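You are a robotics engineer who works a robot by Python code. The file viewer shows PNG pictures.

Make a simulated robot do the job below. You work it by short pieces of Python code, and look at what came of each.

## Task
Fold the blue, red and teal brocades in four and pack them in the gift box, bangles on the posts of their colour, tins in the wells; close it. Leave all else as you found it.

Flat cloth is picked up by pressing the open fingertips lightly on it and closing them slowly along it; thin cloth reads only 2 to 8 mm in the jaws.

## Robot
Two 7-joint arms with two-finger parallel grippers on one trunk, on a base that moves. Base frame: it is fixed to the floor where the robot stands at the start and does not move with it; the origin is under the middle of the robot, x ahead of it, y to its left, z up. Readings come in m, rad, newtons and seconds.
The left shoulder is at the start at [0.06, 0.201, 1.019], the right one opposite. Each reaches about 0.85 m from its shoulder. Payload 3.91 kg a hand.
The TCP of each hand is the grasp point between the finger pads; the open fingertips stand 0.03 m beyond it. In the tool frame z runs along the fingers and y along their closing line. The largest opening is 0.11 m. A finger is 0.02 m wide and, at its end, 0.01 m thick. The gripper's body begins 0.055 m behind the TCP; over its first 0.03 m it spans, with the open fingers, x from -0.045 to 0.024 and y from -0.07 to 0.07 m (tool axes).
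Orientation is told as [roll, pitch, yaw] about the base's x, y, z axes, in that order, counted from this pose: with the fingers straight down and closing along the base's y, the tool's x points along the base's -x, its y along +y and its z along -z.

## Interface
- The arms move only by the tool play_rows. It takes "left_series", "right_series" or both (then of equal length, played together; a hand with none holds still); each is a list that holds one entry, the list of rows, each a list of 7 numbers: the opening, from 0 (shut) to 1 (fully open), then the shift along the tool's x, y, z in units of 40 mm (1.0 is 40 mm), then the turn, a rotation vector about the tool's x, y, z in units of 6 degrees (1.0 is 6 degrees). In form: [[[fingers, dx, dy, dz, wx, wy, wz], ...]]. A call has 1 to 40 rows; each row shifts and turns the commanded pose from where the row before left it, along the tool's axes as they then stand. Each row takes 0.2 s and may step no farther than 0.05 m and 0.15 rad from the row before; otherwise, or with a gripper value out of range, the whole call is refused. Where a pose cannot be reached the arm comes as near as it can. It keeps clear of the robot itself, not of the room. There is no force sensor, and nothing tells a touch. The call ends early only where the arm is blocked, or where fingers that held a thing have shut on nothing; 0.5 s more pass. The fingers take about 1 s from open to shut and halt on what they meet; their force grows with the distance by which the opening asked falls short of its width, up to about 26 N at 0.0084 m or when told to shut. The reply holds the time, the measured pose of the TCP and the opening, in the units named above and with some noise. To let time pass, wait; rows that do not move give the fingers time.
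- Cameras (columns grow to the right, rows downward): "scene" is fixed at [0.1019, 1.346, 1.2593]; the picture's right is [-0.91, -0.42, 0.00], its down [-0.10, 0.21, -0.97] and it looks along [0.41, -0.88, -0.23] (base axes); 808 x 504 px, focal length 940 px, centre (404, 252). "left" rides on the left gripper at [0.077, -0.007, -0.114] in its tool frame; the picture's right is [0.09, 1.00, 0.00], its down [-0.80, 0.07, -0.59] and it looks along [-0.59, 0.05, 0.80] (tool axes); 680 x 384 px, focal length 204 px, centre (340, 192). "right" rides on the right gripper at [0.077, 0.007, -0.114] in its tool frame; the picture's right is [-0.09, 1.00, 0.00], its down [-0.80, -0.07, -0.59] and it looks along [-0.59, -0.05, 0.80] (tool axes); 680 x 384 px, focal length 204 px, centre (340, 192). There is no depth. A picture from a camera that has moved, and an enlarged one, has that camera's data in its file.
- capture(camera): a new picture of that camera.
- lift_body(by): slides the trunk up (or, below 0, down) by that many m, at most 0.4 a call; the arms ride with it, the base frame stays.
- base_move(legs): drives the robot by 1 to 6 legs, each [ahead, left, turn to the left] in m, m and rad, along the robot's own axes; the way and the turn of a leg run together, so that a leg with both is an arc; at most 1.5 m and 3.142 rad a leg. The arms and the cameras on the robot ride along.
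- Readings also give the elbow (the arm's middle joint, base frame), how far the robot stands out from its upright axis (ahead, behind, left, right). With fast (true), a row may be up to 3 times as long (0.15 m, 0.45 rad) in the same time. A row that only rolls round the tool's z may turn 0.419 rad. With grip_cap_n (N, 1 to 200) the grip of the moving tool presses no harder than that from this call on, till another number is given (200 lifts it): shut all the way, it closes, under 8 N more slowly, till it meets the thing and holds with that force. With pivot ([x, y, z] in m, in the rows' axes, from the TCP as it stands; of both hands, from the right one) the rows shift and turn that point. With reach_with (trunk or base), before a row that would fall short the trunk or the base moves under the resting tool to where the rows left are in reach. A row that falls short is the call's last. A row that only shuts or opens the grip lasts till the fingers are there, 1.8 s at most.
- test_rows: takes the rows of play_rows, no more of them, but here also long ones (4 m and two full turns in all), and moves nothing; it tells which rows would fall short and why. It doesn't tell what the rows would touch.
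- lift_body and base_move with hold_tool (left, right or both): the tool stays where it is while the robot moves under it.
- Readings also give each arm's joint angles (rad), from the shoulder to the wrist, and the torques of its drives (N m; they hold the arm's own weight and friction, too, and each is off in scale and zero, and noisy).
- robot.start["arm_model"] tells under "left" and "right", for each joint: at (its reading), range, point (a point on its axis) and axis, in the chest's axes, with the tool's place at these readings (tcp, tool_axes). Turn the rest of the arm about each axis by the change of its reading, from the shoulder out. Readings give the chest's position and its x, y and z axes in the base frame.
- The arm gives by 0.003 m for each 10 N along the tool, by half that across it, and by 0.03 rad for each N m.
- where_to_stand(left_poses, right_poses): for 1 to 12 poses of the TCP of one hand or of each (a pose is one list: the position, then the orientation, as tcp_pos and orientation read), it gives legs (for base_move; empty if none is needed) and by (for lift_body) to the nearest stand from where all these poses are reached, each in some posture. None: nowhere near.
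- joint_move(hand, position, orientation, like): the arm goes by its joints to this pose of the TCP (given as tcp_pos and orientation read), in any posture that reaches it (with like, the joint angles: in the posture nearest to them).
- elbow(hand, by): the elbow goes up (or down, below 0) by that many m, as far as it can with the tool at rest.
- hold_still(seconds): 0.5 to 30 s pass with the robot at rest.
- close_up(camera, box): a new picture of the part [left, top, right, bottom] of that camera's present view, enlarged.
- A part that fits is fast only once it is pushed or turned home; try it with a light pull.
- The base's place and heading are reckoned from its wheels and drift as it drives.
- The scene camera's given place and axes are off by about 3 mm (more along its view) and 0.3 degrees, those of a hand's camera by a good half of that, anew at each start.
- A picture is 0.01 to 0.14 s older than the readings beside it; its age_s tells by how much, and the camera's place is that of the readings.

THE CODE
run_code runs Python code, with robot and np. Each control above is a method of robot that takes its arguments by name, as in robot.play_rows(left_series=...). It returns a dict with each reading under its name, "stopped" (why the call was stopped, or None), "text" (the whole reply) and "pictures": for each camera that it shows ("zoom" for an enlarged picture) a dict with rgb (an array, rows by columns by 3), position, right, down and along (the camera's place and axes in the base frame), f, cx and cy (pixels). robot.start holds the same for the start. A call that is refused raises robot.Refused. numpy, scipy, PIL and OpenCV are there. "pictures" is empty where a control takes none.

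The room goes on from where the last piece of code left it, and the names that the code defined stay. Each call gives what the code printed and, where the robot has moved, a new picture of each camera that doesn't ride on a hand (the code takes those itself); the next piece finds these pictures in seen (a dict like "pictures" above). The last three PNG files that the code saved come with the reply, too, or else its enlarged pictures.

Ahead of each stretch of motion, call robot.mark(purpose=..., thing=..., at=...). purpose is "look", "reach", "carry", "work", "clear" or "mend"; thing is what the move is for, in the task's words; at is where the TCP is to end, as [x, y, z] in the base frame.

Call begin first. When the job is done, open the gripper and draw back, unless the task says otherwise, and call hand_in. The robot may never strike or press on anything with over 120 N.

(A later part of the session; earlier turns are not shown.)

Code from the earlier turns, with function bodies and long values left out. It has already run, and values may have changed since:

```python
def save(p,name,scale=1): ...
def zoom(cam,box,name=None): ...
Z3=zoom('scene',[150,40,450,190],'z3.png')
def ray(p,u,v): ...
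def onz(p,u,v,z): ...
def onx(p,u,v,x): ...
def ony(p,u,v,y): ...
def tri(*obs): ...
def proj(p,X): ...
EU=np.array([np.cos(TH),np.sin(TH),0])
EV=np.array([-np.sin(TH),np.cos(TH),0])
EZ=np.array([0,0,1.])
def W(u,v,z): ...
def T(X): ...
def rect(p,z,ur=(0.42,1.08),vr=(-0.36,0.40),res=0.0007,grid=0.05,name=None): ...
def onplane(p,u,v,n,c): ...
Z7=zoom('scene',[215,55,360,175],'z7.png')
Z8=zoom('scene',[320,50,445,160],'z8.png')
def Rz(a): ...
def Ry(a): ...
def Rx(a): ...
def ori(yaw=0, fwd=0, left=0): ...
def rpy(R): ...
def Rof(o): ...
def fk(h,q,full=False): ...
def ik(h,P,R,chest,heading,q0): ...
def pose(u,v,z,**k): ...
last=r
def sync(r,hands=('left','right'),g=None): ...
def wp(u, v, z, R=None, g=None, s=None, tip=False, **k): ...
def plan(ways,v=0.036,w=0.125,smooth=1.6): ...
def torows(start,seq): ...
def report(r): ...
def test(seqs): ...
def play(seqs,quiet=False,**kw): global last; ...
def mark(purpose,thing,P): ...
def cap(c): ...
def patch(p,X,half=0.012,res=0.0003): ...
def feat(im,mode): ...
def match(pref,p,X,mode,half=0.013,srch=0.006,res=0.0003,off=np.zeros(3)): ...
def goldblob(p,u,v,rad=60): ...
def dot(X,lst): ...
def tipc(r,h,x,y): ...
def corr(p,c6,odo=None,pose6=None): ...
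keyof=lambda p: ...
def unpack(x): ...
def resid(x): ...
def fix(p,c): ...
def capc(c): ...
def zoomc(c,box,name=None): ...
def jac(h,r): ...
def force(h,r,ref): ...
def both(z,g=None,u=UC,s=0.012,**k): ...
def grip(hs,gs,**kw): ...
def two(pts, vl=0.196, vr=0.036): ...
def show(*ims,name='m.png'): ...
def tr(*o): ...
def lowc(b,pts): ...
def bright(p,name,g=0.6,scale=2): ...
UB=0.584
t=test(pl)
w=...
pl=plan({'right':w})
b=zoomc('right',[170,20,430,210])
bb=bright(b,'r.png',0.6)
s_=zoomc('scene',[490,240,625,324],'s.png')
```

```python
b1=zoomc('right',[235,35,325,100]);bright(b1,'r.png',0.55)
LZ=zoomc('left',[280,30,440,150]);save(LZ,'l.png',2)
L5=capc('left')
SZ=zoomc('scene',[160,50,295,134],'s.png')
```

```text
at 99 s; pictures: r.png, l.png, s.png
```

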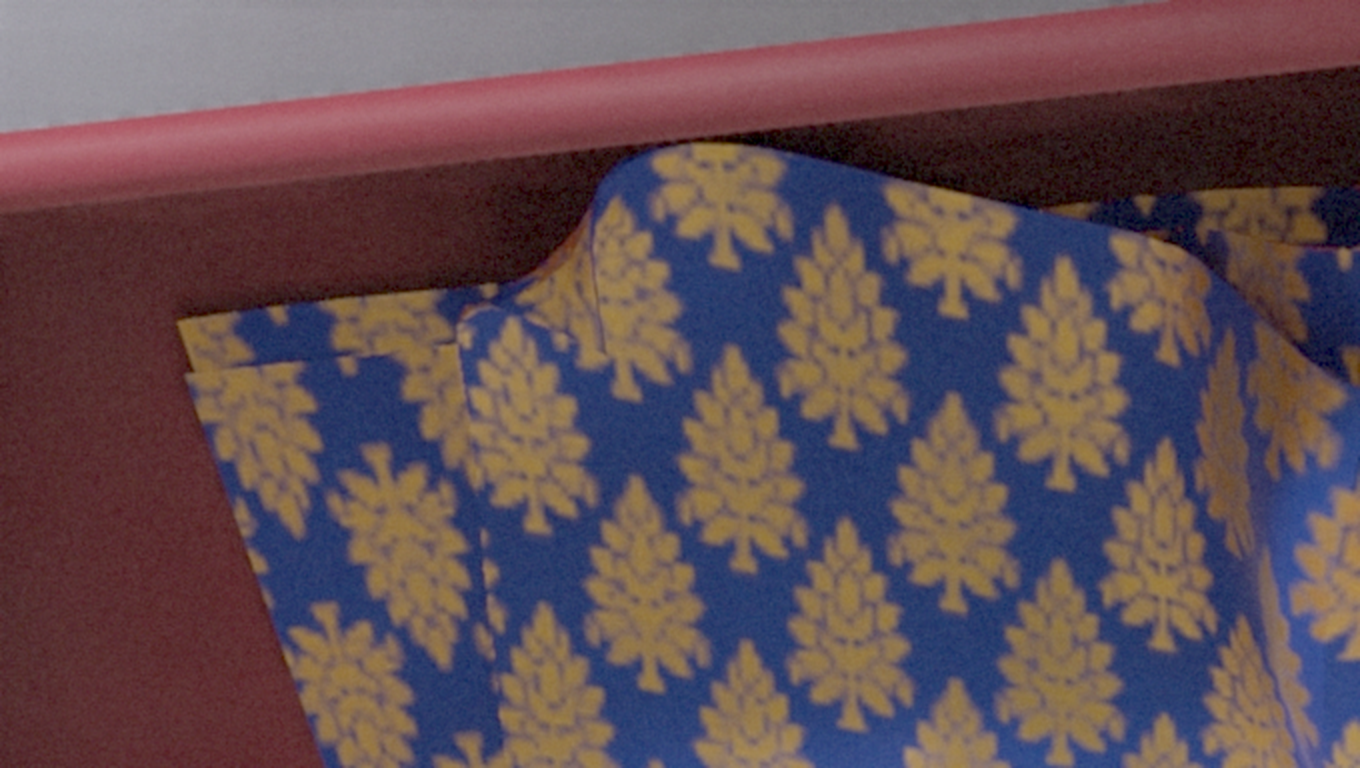

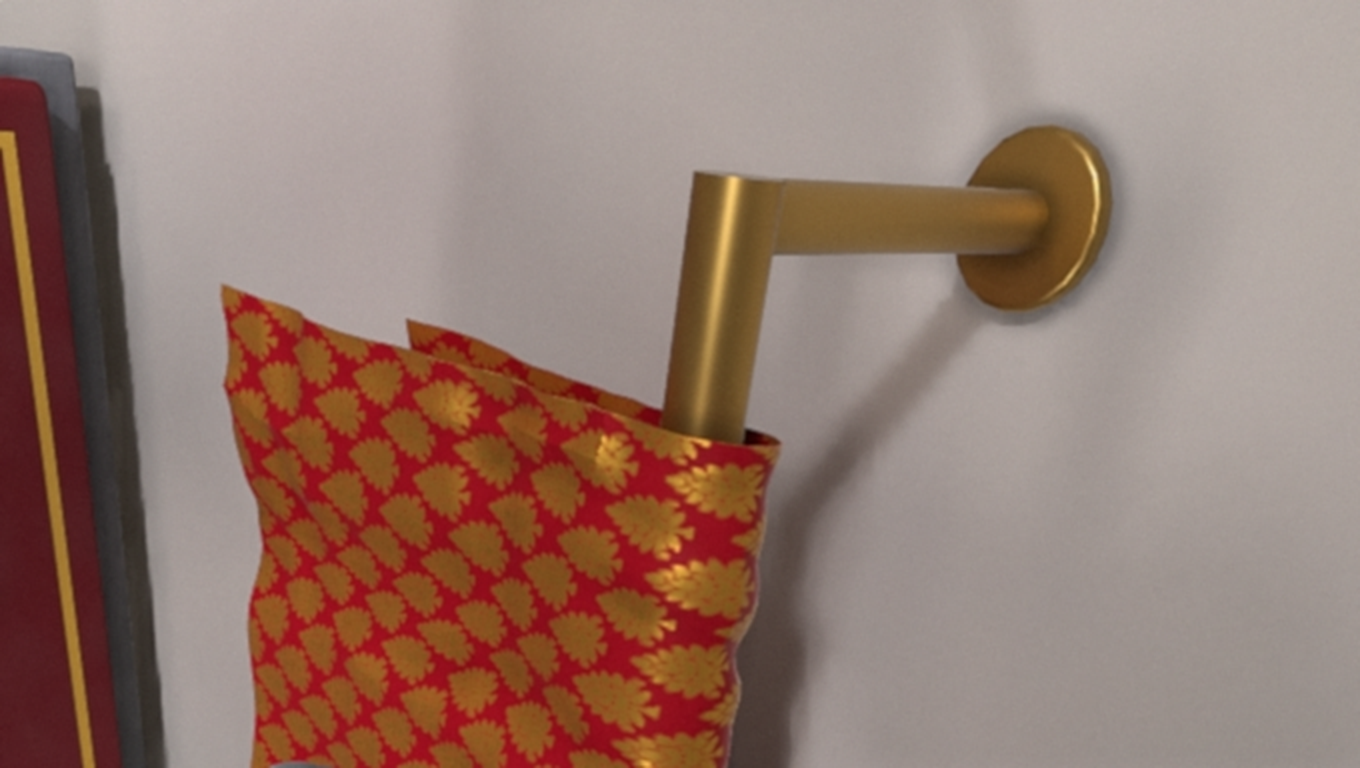

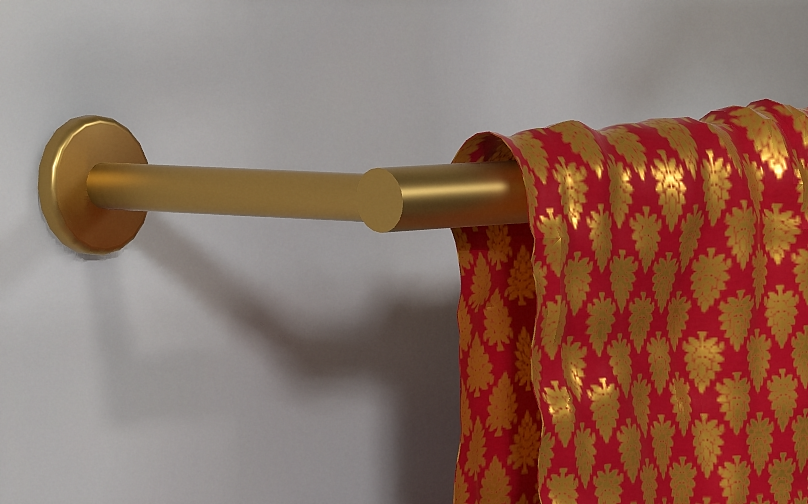

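```python
Z7c=fix(Z7,'scene');Z8c=fix(Z8,'scene');Z3c=fix(Z3,'scene')
E,e=tr((LZ,738/2,178/2),(SZ,380,200));print('rod end',E,e)
print('plate',tr((LZ,1030/2,219/2),(SZ,100,186)))
F,e=tr((LZ,222/2,284/2),(Z7c,256,477));B,e2=tr((LZ,407/2,319/2),(Z7c,195,395));print('front',F,e,'back',B,e2)
d=np.linalg.norm(W(*E)-SZ['position']);print('rod dia',66/SZ['f']*d)
print('far end',T(onplane(Z8c,622,94,EU,E[0])),T(onplane(Z3c,755,132,EU,E[0])))
print('loop left edge',[T(onplane(SZ,*q,EV,0.2735)) for q in [(453,160),(465,140),(485,131),(505,137),(520,160),(529,200),(452,230)]])
print('red right',[T(onplane(Z7c,*q,EU,E[0]-0.016)) for q in [(612,430),(630,80),(630,200)]])
print('teal front',[T(onplane(Z8c,*q,EU,E[0]-0.016)) for q in [(274,447),(584,412),(278,110),(599,100)]],'back',T(onplane(Z8c,220,391,EU,E[0]+0.014)))
print('rod sides in left picture',[T(onplane(LZ,x/2,y/2,EZ,E[2])) for x,y in [(694,175),(785,182),(663,425),(744,440)]])
```

```text
rod end [0.9201 0.3006 1.1799] [0.0003, 0.0003]
plate (array([1.0264, 0.2948, 1.1801]), [0.0001, 0.0001])
front [0.9009 0.2655 1.0485] [0.0, 0.0] back [0.9336 0.2615 1.0762] [0.0, 0.0]
rod dia 0.017131640219757844
far end [ 0.9201 -0.2865  1.1788] [ 0.9201 -0.2874  1.179 ]
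loop left edge [array([0.9206, 0.2735, 1.1889]), array([0.9162, 0.2735, 1.194 ]), array([0.9093, 0.2735, 1.1964]), array([0.9025, 0.2735, 1.1951]), array([0.8977, 0.2735, 1.1895]), array([0.8952, 0.2735, 1.1796]), array([0.9219, 0.2735, 1.1712])]
red right [array([0.9041, 0.045 , 1.0413]), array([0.9041, 0.0294, 1.1841]), array([0.9041, 0.0305, 1.1353])]
teal front [array([ 0.9041, -0.0056,  1.0534]), array([ 0.9041, -0.2316,  1.0456]), array([ 0.9041, -0.0104,  1.1826]), array([ 0.9041, -0.2421,  1.1782])] back [ 0.9341 -0.0108  1.0729]
rod sides in left picture [array([0.9078, 0.3007, 1.1799]), array([0.9334, 0.3001, 1.1799]), array([0.9081, 0.262 , 1.1799]), array([0.9338, 0.257 , 1.1799])]
at 99 s; pictures: none, as the robot has not moved
```

```python
ROD=np.array([0.9203,1.1797])
def rail(h,v,d,fwd=60,g=None,s=None,du=0,dz=0):
    # fingertips d short of the rod's axis
    a=np.radians(fwd);return wp(ROD[0]-d*np.sin(a)+du,v,ROD[1]+d*np.cos(a)+dz,tip=True,yaw=-90 if h=='left' else 90,fwd=fwd,g=g,s=s)
pl=plan({'right':[wp(0.63,-0.08,0.97,tip=True,yaw=25,fwd=12,g=0.045),wp(0.76,0.03,1.19,tip=True,yaw=75,fwd=48,g=0.05),rail('right',0.066,0.06,g=0.05,s=0.03)],
         'left':[wp(0.818,0.234,1.248,tip=True,yaw=-90,fwd=46,g=0.054),wp(0.845,0.229,1.227,tip=True,yaw=-90,fwd=55,g=0.05),rail('left',0.226,0.06,g=0.05,s=0.03)]},v=0.042,w=0.14)
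t=test(pl)
if 'every row' in t['text']:
    mark('reach','red brocade',pl['right'][-1]['P'])
    r=play(pl)
    a=zoomc('left',[160,30,480,230]);b=zoomc('right',[200,30,520,230]);save(a,'l.png',2);save(b,'r.png',2)
    s_=zoomc('scene',[215,20,415,175],'s.png')
```

```text
test: 17 rows; every row is in reach
t 102.9 stopped None
  left tcp [0.8404 0.2264 1.2258] tip [0.8664 0.2264 1.2109] err mm [-2.   0.4  1.1] rot [-0.001 -0.004  0.   ] w 0.0502
     q [-0.049, 0.284, 0.232, 1.381, -0.864, 0.599, -1.033] tq [-3.62, -9.99, 2.91, -5.93, -0.26, -0.81, -0.1]
  right tcp [0.8407 0.0671 1.2255] tip [0.8668 0.0669 1.2106] err mm [-1.6  1.1  0.8] rot [-0.003 -0.003 -0.005] w 0.0497
     q [-0.452, 0.771, 0.571, 1.031, -1.489, 1.122, -0.483] tq [-4.83, -14.63, 3.99, -6.64, -1.0, -0.55, -0.16]
  chest [0.2064, -0.0226, 1.019]
at 103 s; pictures: scene, l.png, r.png, s.png
```

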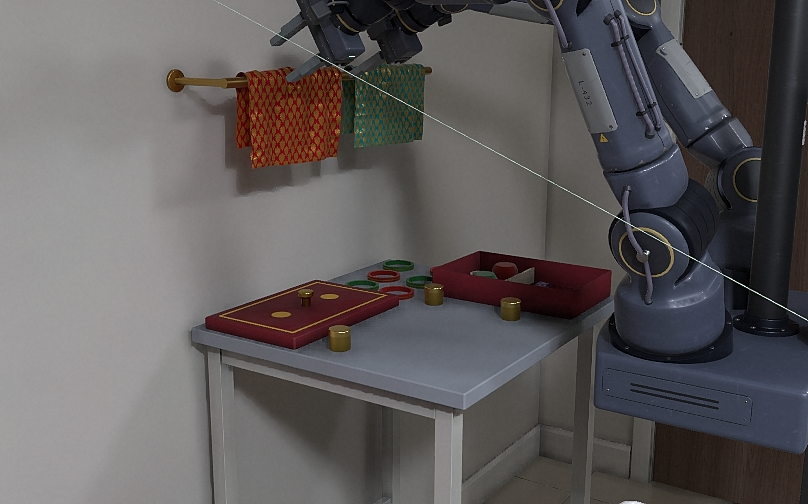

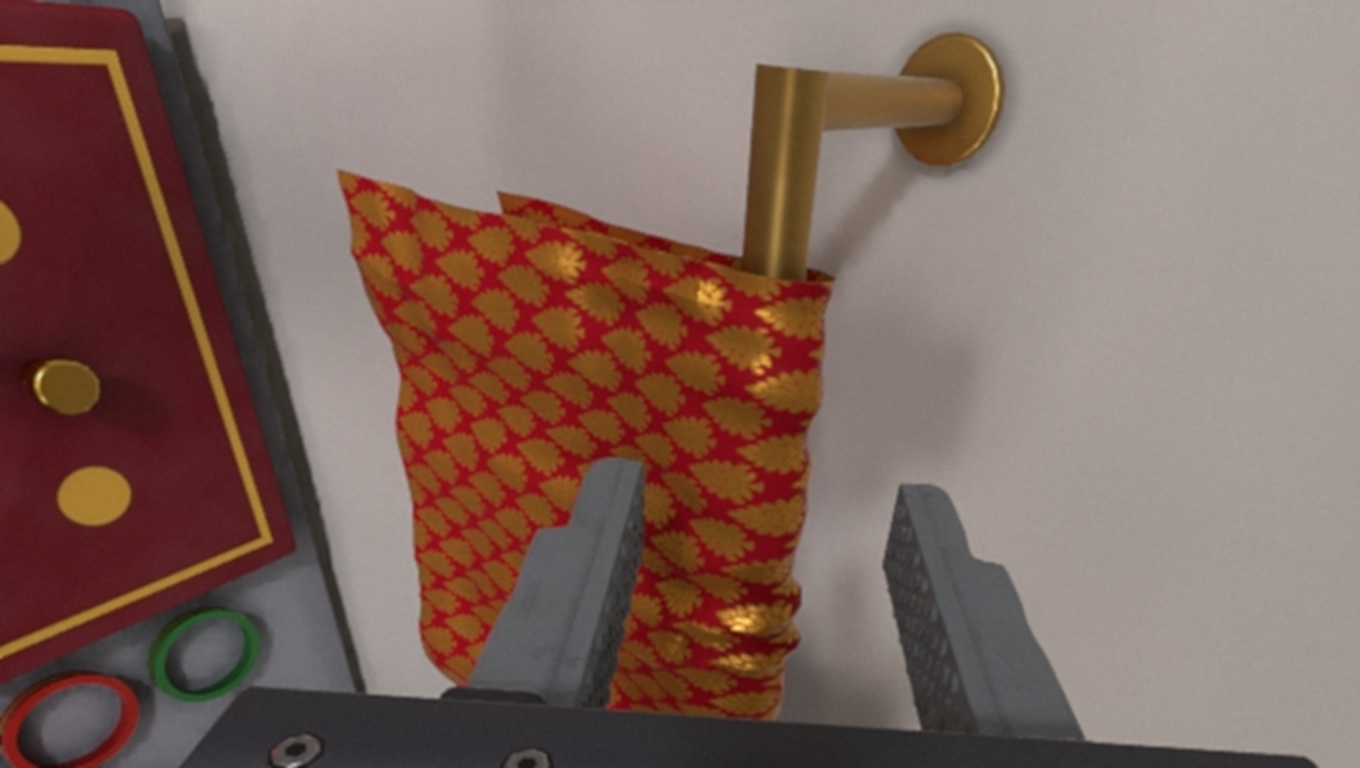

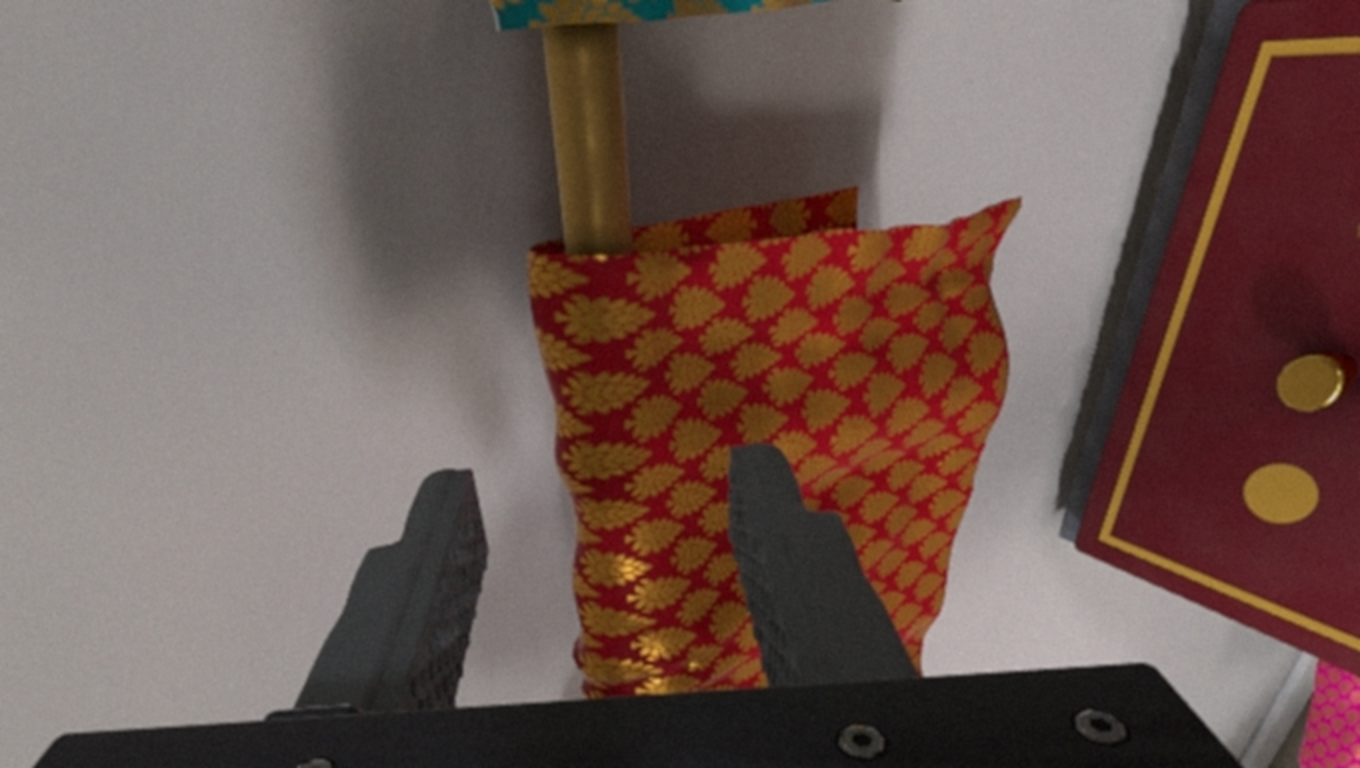

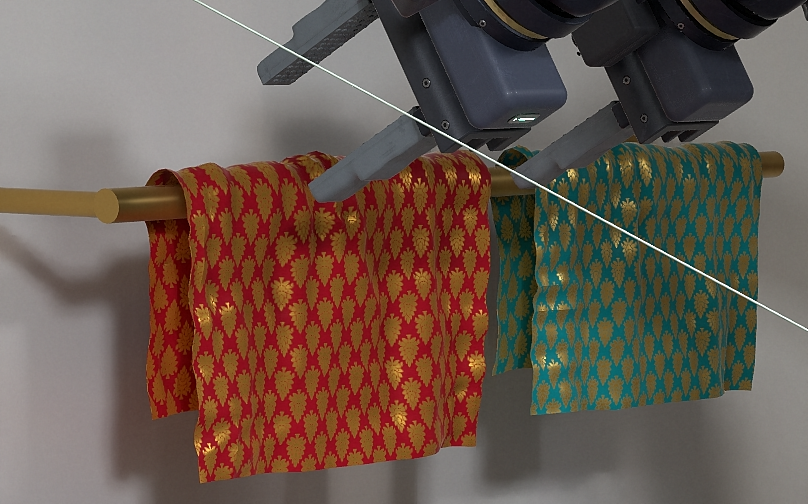

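```python
def toolpt(h,p,u,v,zt,r=None):
    r=r or last;P=np.array(r[h+'_tcp_pos']);R=Rof(r[h+'_orientation'])
    X=onplane(p,u,v,R[:,2],P@R[:,2]+zt);return R.T@(X-P),T(X)
for x,y in [(792,72),(776,270)]: print('L',toolpt('left',a,x/2,y/2,0.091))
for x,y in [(581,30),(597,240)]: print('R',toolpt('right',b,x/2,y/2,0.091))
print('front right',tr((b,1021/2,197/2),(s_,476,446)))
print('back right',T(onplane(b,857/2,187/2,EU,0.933)),T(onplane(b,857/2,187/2,EV,0.03)))
print('front left',tr((a,337/2,170/2),(s_,200,483)),'back left',tr((a,498/2,191/2),(s_,152,417)))
print('edges on rod',T(onplane(b,600/2,255/2,EZ,1.188)),T(onplane(a,776/2,278/2,EZ,1.188)),'teal left',T(onplane(b,581/2,24/2,EZ,1.188)))
```

```text
L (array([ 0.074 , -0.0006,  0.091 ]), array([0.9191, 0.3004, 1.1801]))
L (array([ 0.0343, -0.    ,  0.091 ]), array([0.9193, 0.2608, 1.1806]))
R (array([0.0759, 0.0018, 0.091 ]), array([ 0.9184, -0.0093,  1.1789]))
R (array([0.0359, 0.0014, 0.091 ]), array([0.9188, 0.0307, 1.1792]))
front right (array([0.9074, 0.0407, 1.0412]), [0.0002, 0.0002])
back right [0.933  0.0341 1.0824] [0.9133 0.03   1.1021]
front left (array([0.9004, 0.2657, 1.0485]), [0.0001, 0.0001]) back left (array([0.9329, 0.2623, 1.0773]), [0.0004, 0.0004])
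edges on rod [0.9017 0.0303 1.188 ] [0.9054 0.2625 1.188 ] teal left [ 0.9015 -0.0099  1.188 ]
at 103 s; pictures: none, as the robot has not moved
```

```python
FL,FR=56,72
def rails(d,g=None,s=None,vl=0.226,vr=0.066):
    return rail('left',vl,d,FL,g,s,du=0.0012,dz=-0.0006),rail('right',vr,d,FR,g,s,du=0.0008,dz=-0.0019)
def rw(lst,**k):
    z=[rails(*x,**k) for x in lst];return {'left':[a for a,b in z],'right':[b for a,b in z]}
pl=plan(rw([(0.028,0.039,0.018),(-0.005,0.039,0.011)]))
t=test(pl)
if 'every row' in t['text']:
    mark('reach','red brocade',pl['right'][-1]['P'])
    r=play(pl)
    mark('work','red brocade',pl['right'][-1]['P'])
    r=grip(['left','right'],[0.0],grip_cap_n=9)
    a=zoomc('left',[240,60,440,220]);b=zoomc('right',[240,60,440,220]);show(a['rgb'],b['rgb'])
    s_=zoomc('scene',[215,40,375,175],'s.png')
```

```text
test: 7 rows; every row is in reach
t 105.3 stopped None
  left tcp [0.8988 0.2262 1.1941] tip [0.9237 0.2262 1.1774] err mm [-1.9  0.2  1. ] rot [-0.    -0.002 -0.002] w 0.0386
     q [-0.03, 0.487, 0.246, 1.157, -0.81, 0.665, -1.138] tq [-5.2, -12.64, 2.87, -5.57, -0.28, -0.92, -0.04]
  right tcp [0.8955 0.0668 1.1871] tip [0.924  0.0668 1.1779] err mm [-1.9  0.8  1.6] rot [-0.002 -0.001  0.002] w 0.0388
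     q [-0.428, 0.85, 0.435, 1.093, -1.777, 0.892, -0.204] tq [-4.89, -17.33, 4.38, -6.46, -0.84, -0.21, -0.26]
  chest [0.2067, -0.0227, 1.019]
t 107.8 stopped None
  left tcp [0.8982 0.2264 1.1932] tip [0.923  0.2264 1.1764] err mm [-2.6  0.4  0.1] rot [-0.005  0.002  0.   ] w 0.0179
     q [-0.026, 0.489, 0.248, 1.157, -0.805, 0.668, -1.138] tq [-4.73, -14.0, 3.54, -7.0, -0.48, -1.63, -0.08]
  right tcp [0.895  0.0667 1.187 ] tip [0.9235 0.0668 1.1777] err mm [-2.4  0.7  1.5] rot [-0.002  0.002  0.004] w 0.018
     q [-0.414, 0.853, 0.464, 1.091, -1.785, 0.902, -0.216] tq [-4.17, -17.75, 4.04, -7.08, -1.13, -0.34, -0.27]
  chest [0.2064, -0.0225, 1.0183]
at 108 s; pictures: scene, m.png, s.png
```

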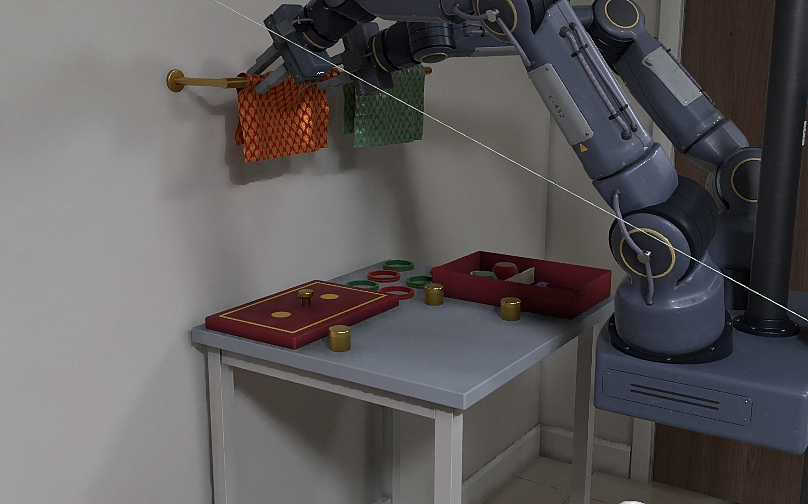

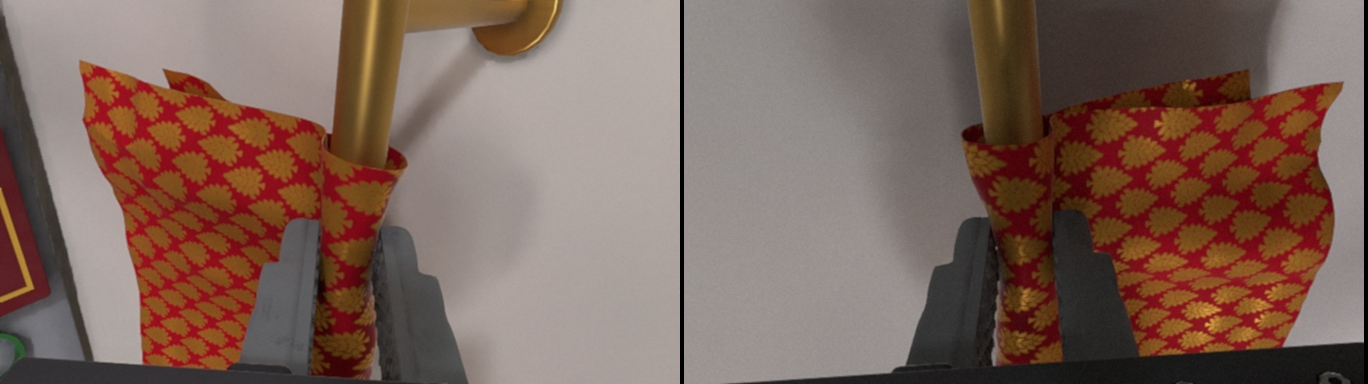

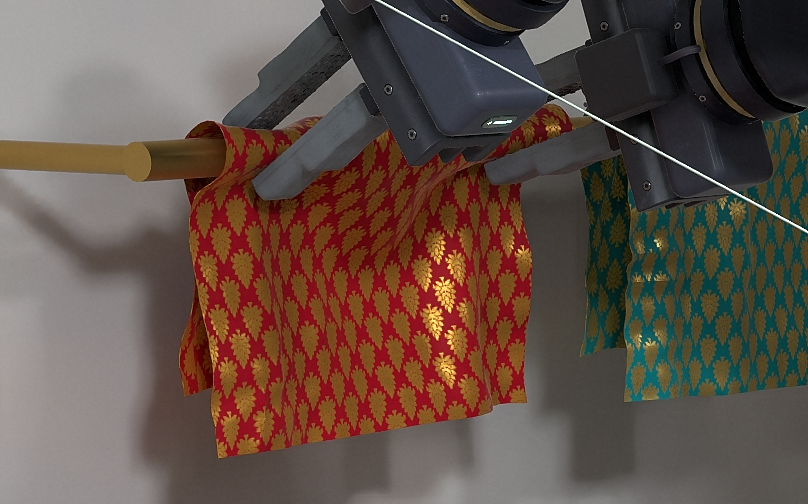

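```python
pl=plan(rw([(0.004,0,0.004),(0.013,0,0.002),(0.02,0,0.004)]))
mark('work','red brocade',pl['right'][-1]['P'])
r=play(pl)
a=zoomc('left',[240,60,440,220]);b=zoomc('right',[240,60,440,220]);show(a['rgb'],b['rgb'])
s_=zoomc('scene',[215,40,375,175],'s.png')
```

```text
t 110.4 stopped None
  left tcp [0.8782 0.2264 1.2082] tip [0.9031 0.2263 1.1915] err mm [-1.9  0.4  1.1] rot [-0.    -0.002 -0.002] w 0.0022
     q [-0.033, 0.424, 0.253, 1.208, -0.799, 0.684, -1.136] tq [-4.78, -11.36, 2.87, -5.8, -0.32, -0.82, -0.04]
  right tcp [0.8721 0.0667 1.1943] tip [0.9006 0.0667 1.185 ] err mm [-1.4  0.7  1. ] rot [ 0.002  0.001 -0.   ] w 0.0086
     q [-0.428, 0.796, 0.463, 1.173, -1.78, 0.935, -0.173] tq [-4.95, -16.7, 4.35, -6.02, -0.98, -0.14, -0.22]
  chest [0.2066, -0.0226, 1.0184]
at 111 s; pictures: scene, m.png, s.png
```

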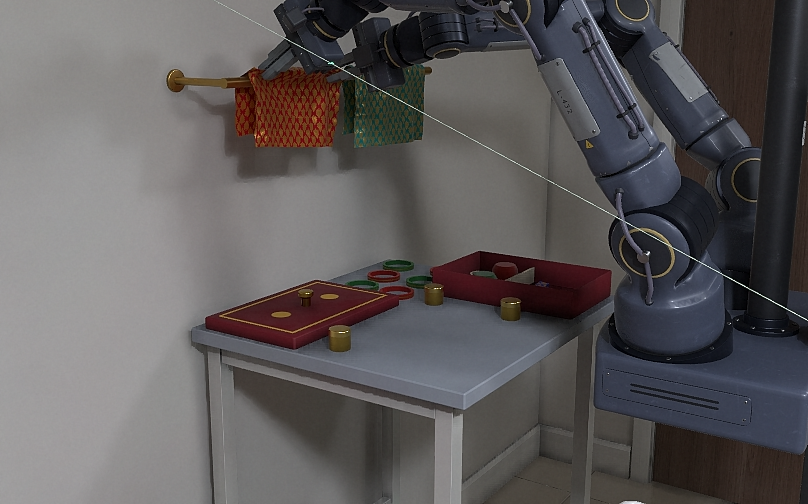

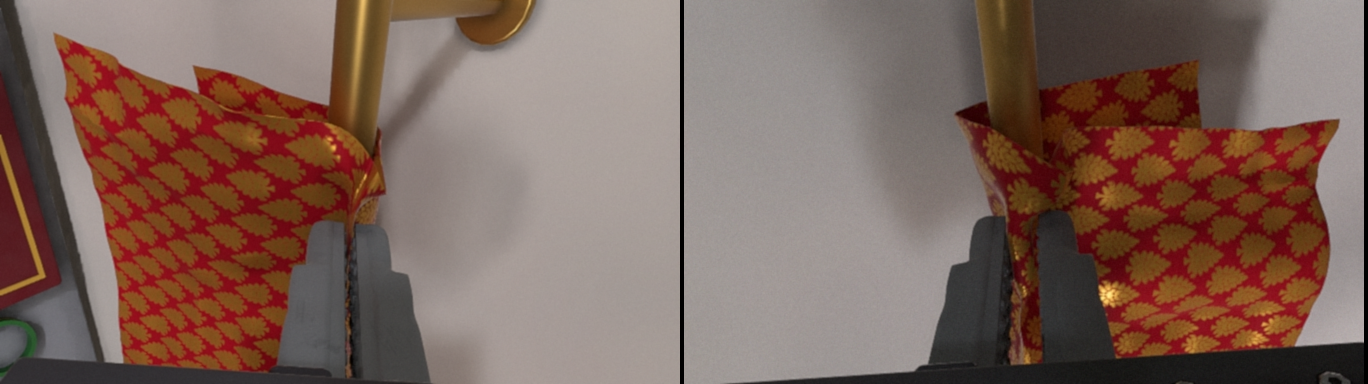

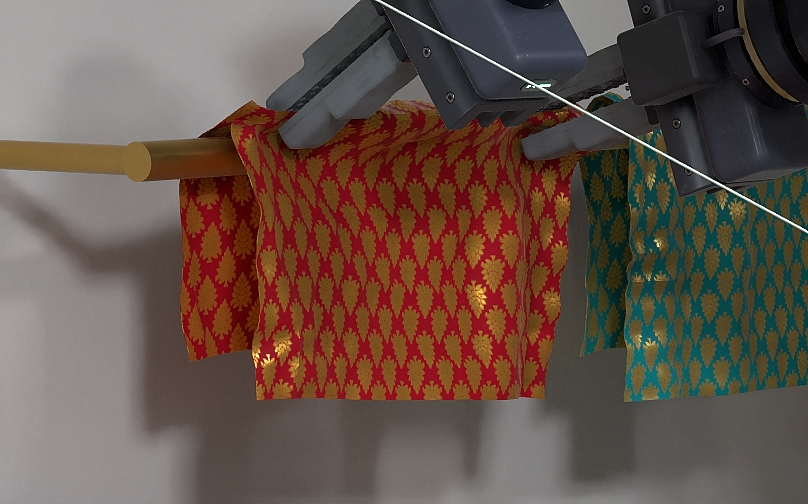

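```python
r=grip(['left','right'],[0.0,0.0],grip_cap_n=200)
a=zoomc('left',[240,60,440,220]);b=zoomc('right',[240,60,440,220]);show(a['rgb'],b['rgb'])
```

```text
t 111.6 stopped None
  left tcp [0.8783 0.2265 1.2082] tip [0.9032 0.2265 1.1915] err mm [-1.8  0.5  1.1] rot [-0.    -0.002 -0.002] w 0.0022
     q [-0.033, 0.424, 0.253, 1.208, -0.799, 0.684, -1.136] tq [-4.68, -11.49, 2.92, -5.89, -0.32, -0.88, -0.04]
  right tcp [0.8722 0.0668 1.1943] tip [0.9007 0.0668 1.1849] err mm [-1.3  0.8  1. ] rot [ 0.003  0.003 -0.   ] w 0.0086
     q [-0.428, 0.796, 0.463, 1.173, -1.78, 0.935, -0.173] tq [-4.38, -16.53, 4.11, -6.46, -0.94, -0.19, -0.19]
  chest [0.2066, -0.0226, 1.0184]
at 112 s; pictures: scene, m.png
```

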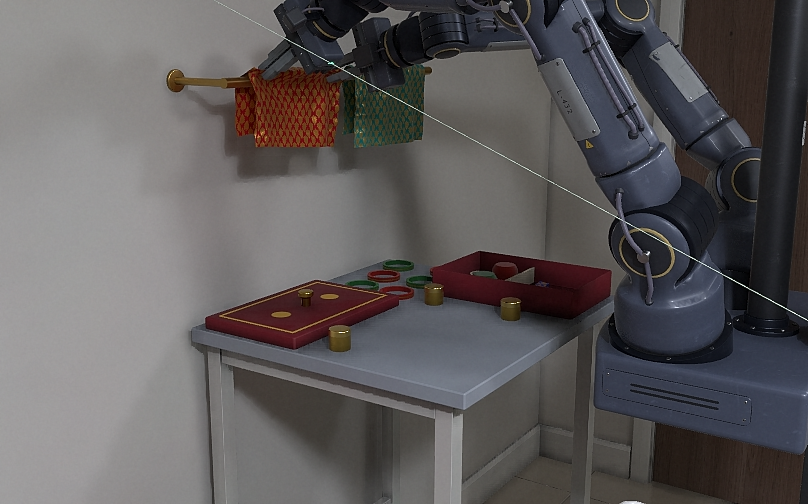

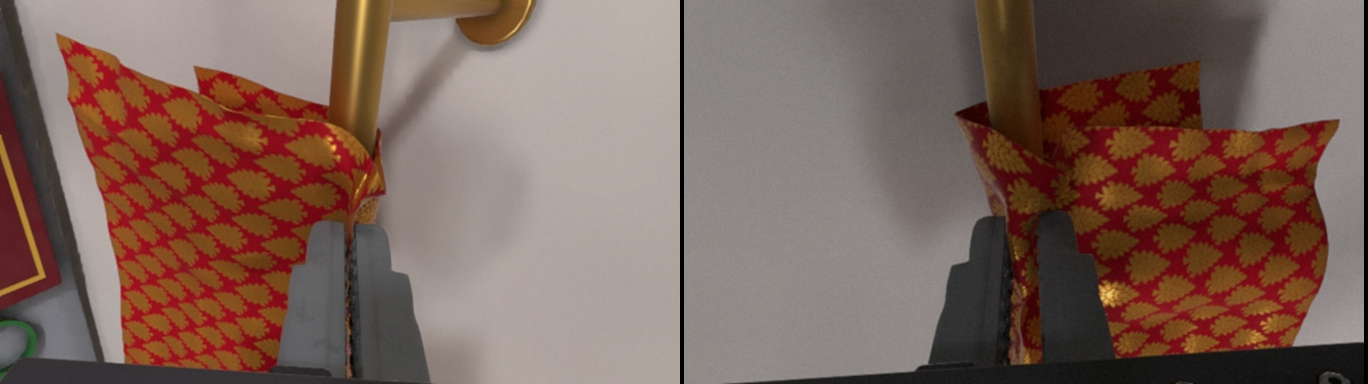

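```python
def twof(pts):
    # (u,z,fwdL,fwdR,vl,vr,g,s)
    return {'left':[wp(u,vl,z,tip=True,yaw=-90,fwd=fl,g=g,s=s) for u,z,fl,fr,vl,vr,g,s in pts],'right':[wp(u,vr,z,tip=True,yaw=90,fwd=fr,g=g,s=s) for u,z,fl,fr,vl,vr,g,s in pts]}
pl=plan(twof([(0.875,1.215,54,62,.226,.066,0,.014),(0.82,1.245,45,47,.226,.066,0,.02),(0.75,1.22,33,33,.222,.062,0,.024),(0.66,1.11,16,16,.214,.054,0,.03),(0.575,1.0,0,0,.206,.046,0,.03)]))
t=test(pl)
if 'every row' in t['text']:
    mark('carry','red brocade',pl['right'][-1]['P'])
    r=play(pl)
    a=zoomc('left',[240,60,440,220]);b=zoomc('right',[240,60,440,220]);show(a['rgb'],b['rgb'])
    s_=zoomc('scene',[390,170,590,320],'s.png')
```

```text
test: 20 rows; every row is in reach
t 116.1 stopped None
  left tcp [0.5737 0.2065 1.0302] tip [0.5738 0.2064 1.0002] err mm [-1.3  0.5  0.2] rot [-0.003 -0.005  0.   ] w 0.0022
     q [0.002, 0.099, 0.265, 1.916, -0.386, 1.243, -1.161] tq [-2.38, -6.4, 2.47, -4.54, -0.02, -0.05, -0.06]
  right tcp [0.5739 0.0467 1.0307] tip [0.5739 0.0467 1.0007] err mm [-1.1  0.7  0.7] rot [-0.002  0.    -0.003] w 0.0089
     q [-0.218, 0.663, 0.82, 1.628, -0.665, 1.417, -0.34] tq [-3.25, -12.35, 4.94, -5.4, 0.0, 0.08, -0.22]
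  chest [0.2058, -0.0227, 1.0186]
at 117 s; pictures: scene, m.png, s.png
```

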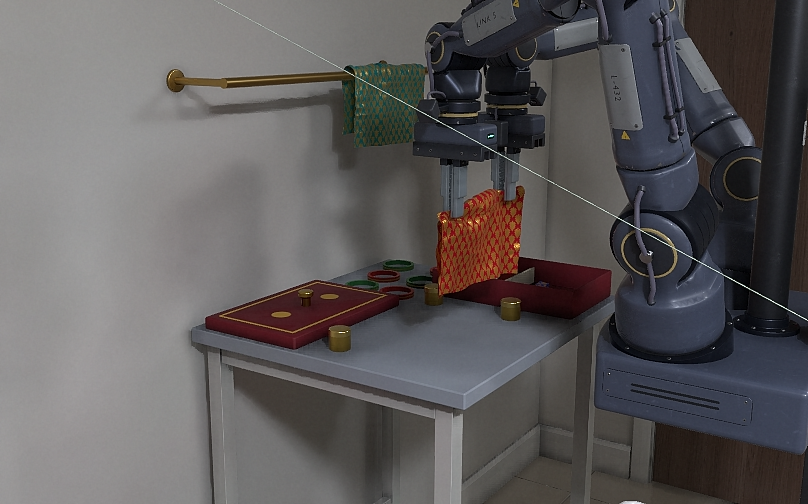

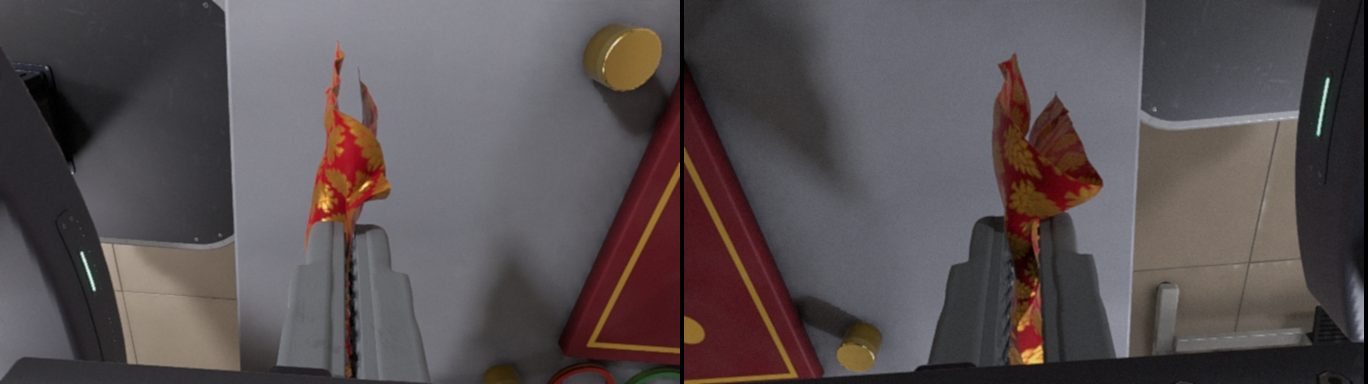

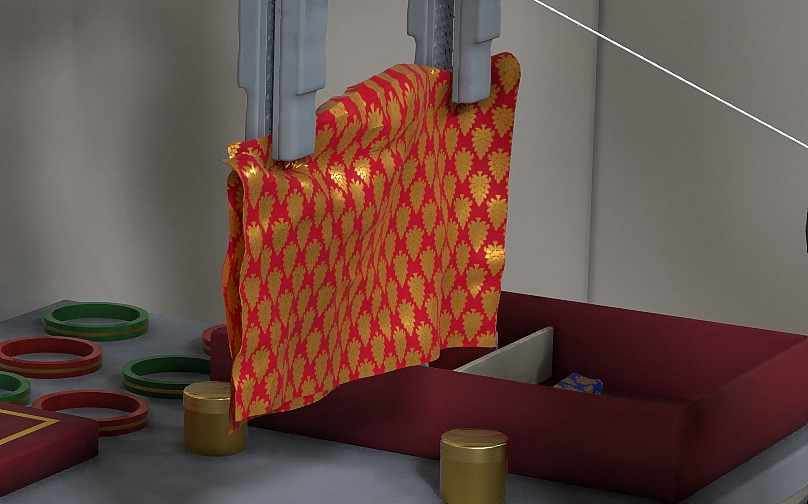

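```python
pl=plan(two([(0.49,0.93,-11,0,0.028),(0.464,0.895,-15,0,0.02),(0.466,0.86,-19,0,0.018),(0.50,0.826,-24,0,0.017),(0.56,0.80,-28,0,0.018),(0.60,0.792,-30,0,0.018),(0.655,0.791,-30,0,0.018)],vl=0.208,vr=0.044))
t=test(pl)
if 'every row' in t['text']:
    mark('work','red brocade',pl['left'][-1]['P'])
    r=play(pl)
    s_=zoomc('scene',[370,270,570,395],'s.png')
    a=zoomc('left',[120,40,480,244],'l.png');b=zoomc('right',[200,40,560,244],'r.png')
```

```text
test: 22 rows; every row is in reach
t 121.7 stopped None
  left tcp [0.6693 0.2076 0.817 ] tip [0.6544 0.2076 0.7909] err mm [-0.7 -0.4  0. ] rot [-0.001 -0.007  0.   ] w 0.0022
     q [0.105, 0.963, 0.15, 1.375, -0.426, 1.388, -1.257] tq [-5.62, -14.3, 2.49, -2.92, 0.03, 0.46, -0.05]
  right tcp [0.6685 0.0448 0.8181] tip [0.6536 0.0448 0.7921] err mm [-1.5  0.8  1.1] rot [-0.001 -0.004  0.002] w 0.0088
     q [-0.11, 1.33, 0.623, 1.086, -0.627, 1.546, -0.73] tq [-5.64, -18.95, 5.44, -2.69, 0.31, 0.29, -0.15]
  chest [0.207, -0.0228, 1.0185]
at 122 s; pictures: scene, s.png, l.png, r.png
```

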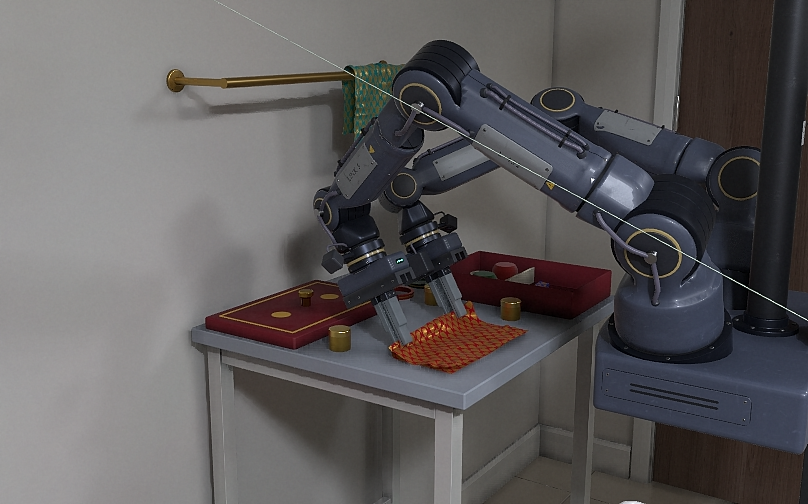

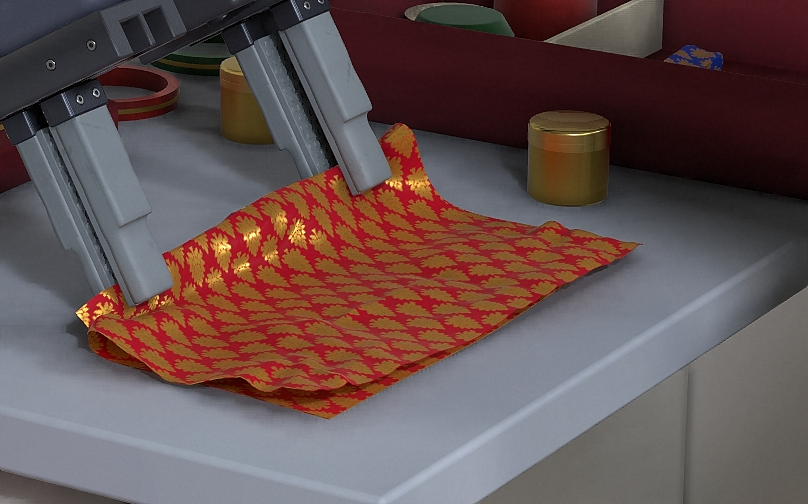

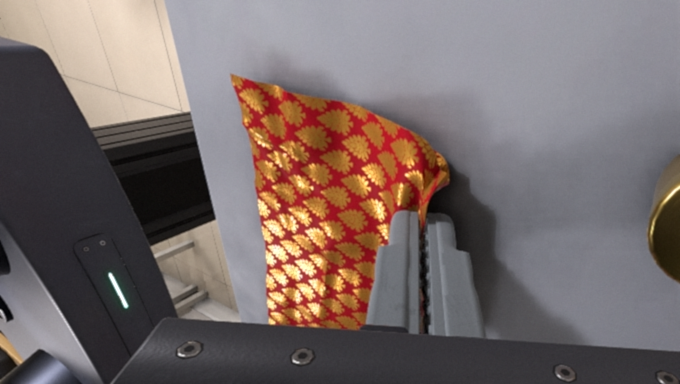

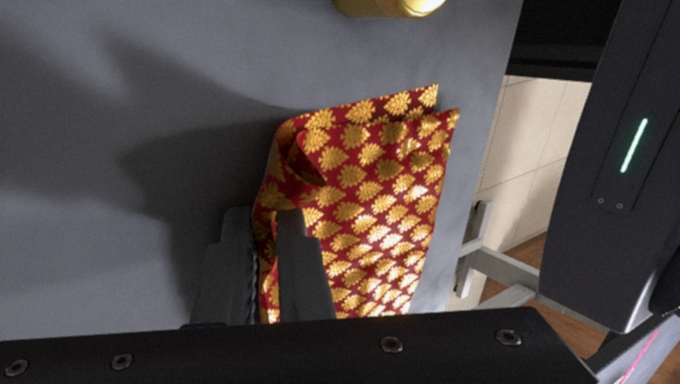

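```python
def release_half(vl,vr,uc,vc,u0=0.655):
    w=two([(u0+0.002,0.793,-30,0.022,0.01),(u0+0.026,0.803,-30,0.022,0.012),(u0+0.04,0.835,-22,0.03,0.022)],vl=vl,vr=vr)
    for h in w: w[h][0]['n']=2.5
    w['left']+=[wp(0.715,0.27,0.93,tip=True,yaw=-90,fwd=-8,g=0.04),wp(0.73,0.285,1.02,tip=True,yaw=-90,fwd=8,g=0.045),wp(0.74,0.28,1.06,tip=True,yaw=-90,fwd=14,g=0.05)]
    w['right']+=[wp(0.67,vr+0.015,0.848,tip=True,yaw=62,fwd=-12,g=0.04),wp(uc+0.015,vc-0.015,0.84,tip=True,yaw=15,fwd=-3,g=0.06),wp(uc,vc,0.82,tip=True,yaw=0,g=0.06)]
    return plan(w,w=0.14)
pl=release_half(0.208,0.044,0.61,0.125)
t=test(pl)
if 'every row' in t['text']:
    mark('clear','red brocade',pl['right'][-1]['P'])
    r=play(pl)
    b=zoomc('right',[160,30,520,234]);save(b,'r.png',1.5)
    s_=zoomc('scene',[370,270,570,395],'s.png')
    rect(b,0.783,ur=(0.52,0.70),vr=(-0.02,0.27),res=0.0003,grid=0.02,name='m.png')
```

```text
test: 20 rows; every row is in reach
t 127.6 stopped None
  left tcp [0.7311 0.2803 1.0891] tip [0.7385 0.2803 1.06  ] err mm [-1.6  0.3 -0. ] rot [-0.003 -0.003  0.   ] w 0.0502
     q [0.113, 0.319, 0.237, 1.396, -0.466, 1.237, -1.398] tq [-3.66, -10.45, 2.92, -5.24, -0.04, -0.43, -0.05]
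  right tcp [0.6085 0.1259 0.8516] tip [0.6085 0.1258 0.8216] err mm [-1.5  0.9  1.6] rot [-0.004 -0.001 -0.004] w 0.0598
     q [-0.576, 1.019, 0.255, 1.531, -0.6, 0.953, 1.176] tq [-4.09, -15.76, 3.88, -4.82, -0.03, -0.07, -0.25]
  chest [0.2064, -0.0222, 1.0188]
at 128 s; pictures: scene, r.png, s.png, m.png
```

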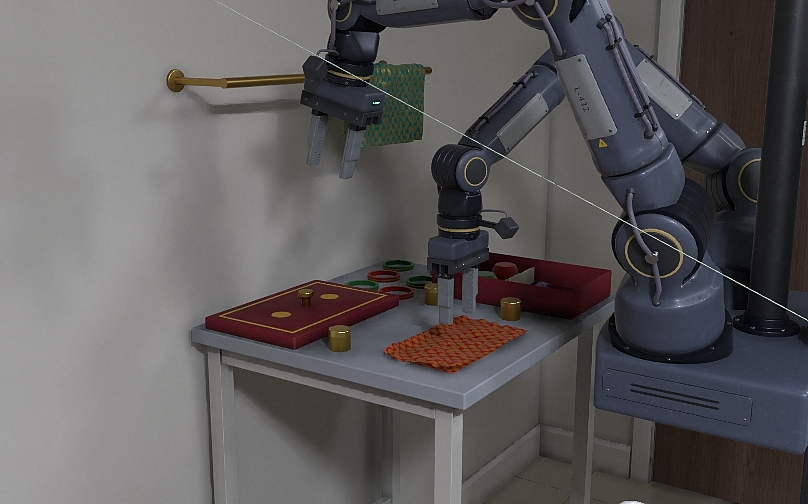

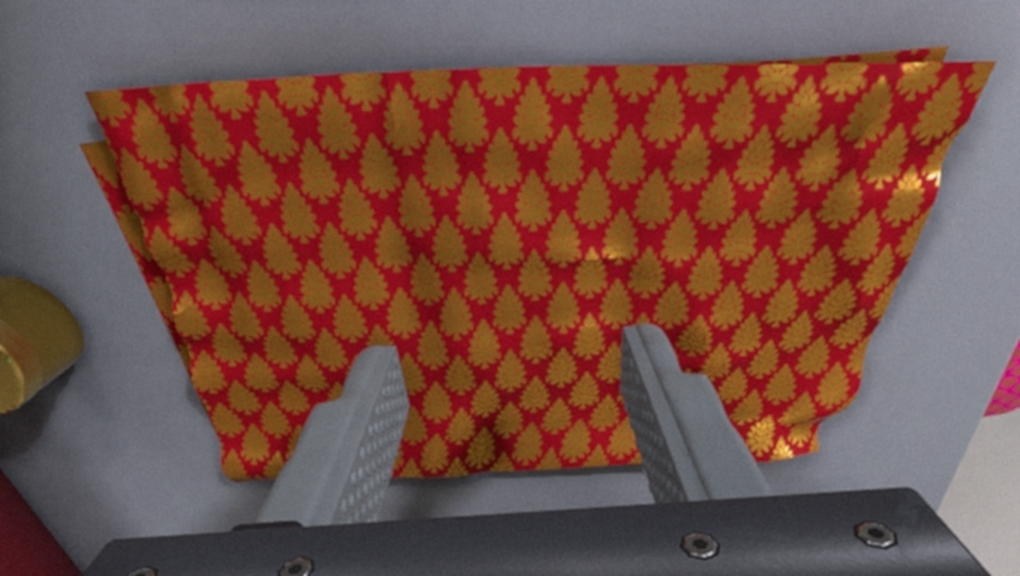

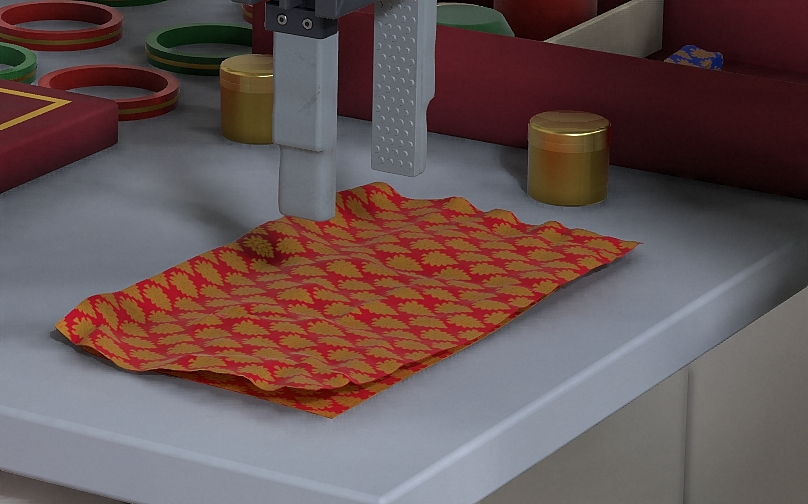

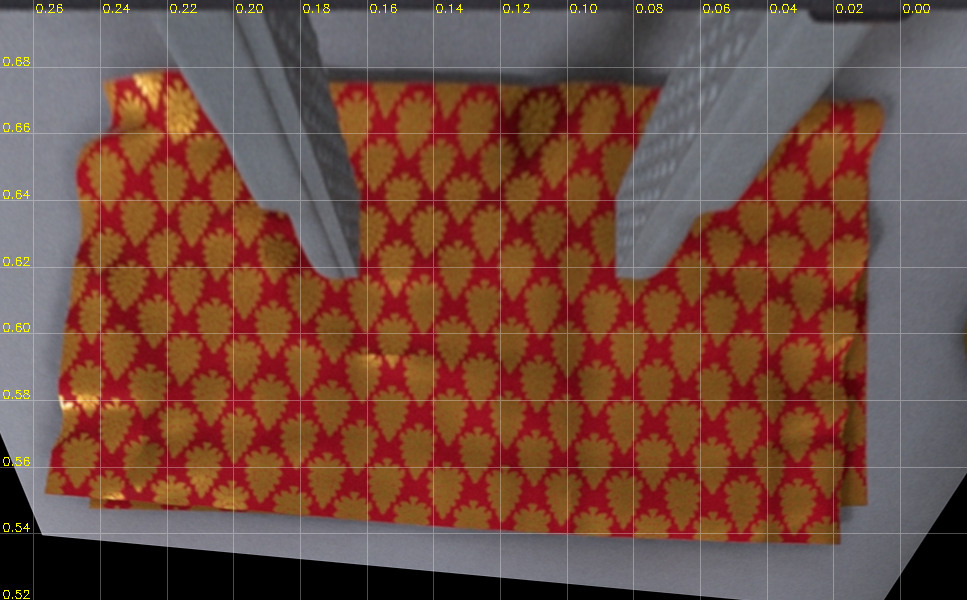

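```python
mark('reach','red brocade',W(0.6105,0.128,0.808))
r=play(plan({'right':[wp(0.6105,0.128,0.795,tip=True,yaw=-2,g=0.06,s=0.018),wp(0.6105,0.128,0.7772,tip=True,yaw=-2,g=0.06,s=0.007)]}),quiet=True)
mark('work','red brocade',W(0.6105,0.128,0.808))
r=grip(['right'],[0.055,0.05,0.045,0.04,0.035,0.03])
b=zoomc('right',[160,30,520,234]);save(b,'r.png',1.5)
s_=zoomc('scene',[370,270,570,395],'s.png')
```

```text
t 131.8 stopped None
  left tcp [0.7308 0.2804 1.0892] tip [0.7381 0.2803 1.0601] err mm [-2.   0.4  0.1] rot [-0.003 -0.003  0.   ] w 0.0502
     q [0.113, 0.319, 0.237, 1.396, -0.466, 1.237, -1.4] tq [-4.05, -9.91, 2.68, -5.61, -0.09, -0.29, -0.03]
  right tcp [0.6097 0.1295 0.8112] tip [0.6097 0.1295 0.7812] err mm [-0.8  1.5  4. ] rot [-0.    -0.002 -0.005] w 0.03
     q [-0.581, 1.101, 0.211, 1.524, -0.616, 0.864, 1.223] tq [-2.44, -13.27, 2.6, -3.75, -0.18, -0.14, -0.26]
  chest [0.206, -0.0222, 1.0188]
at 132 s; pictures: scene, r.png, s.png
```

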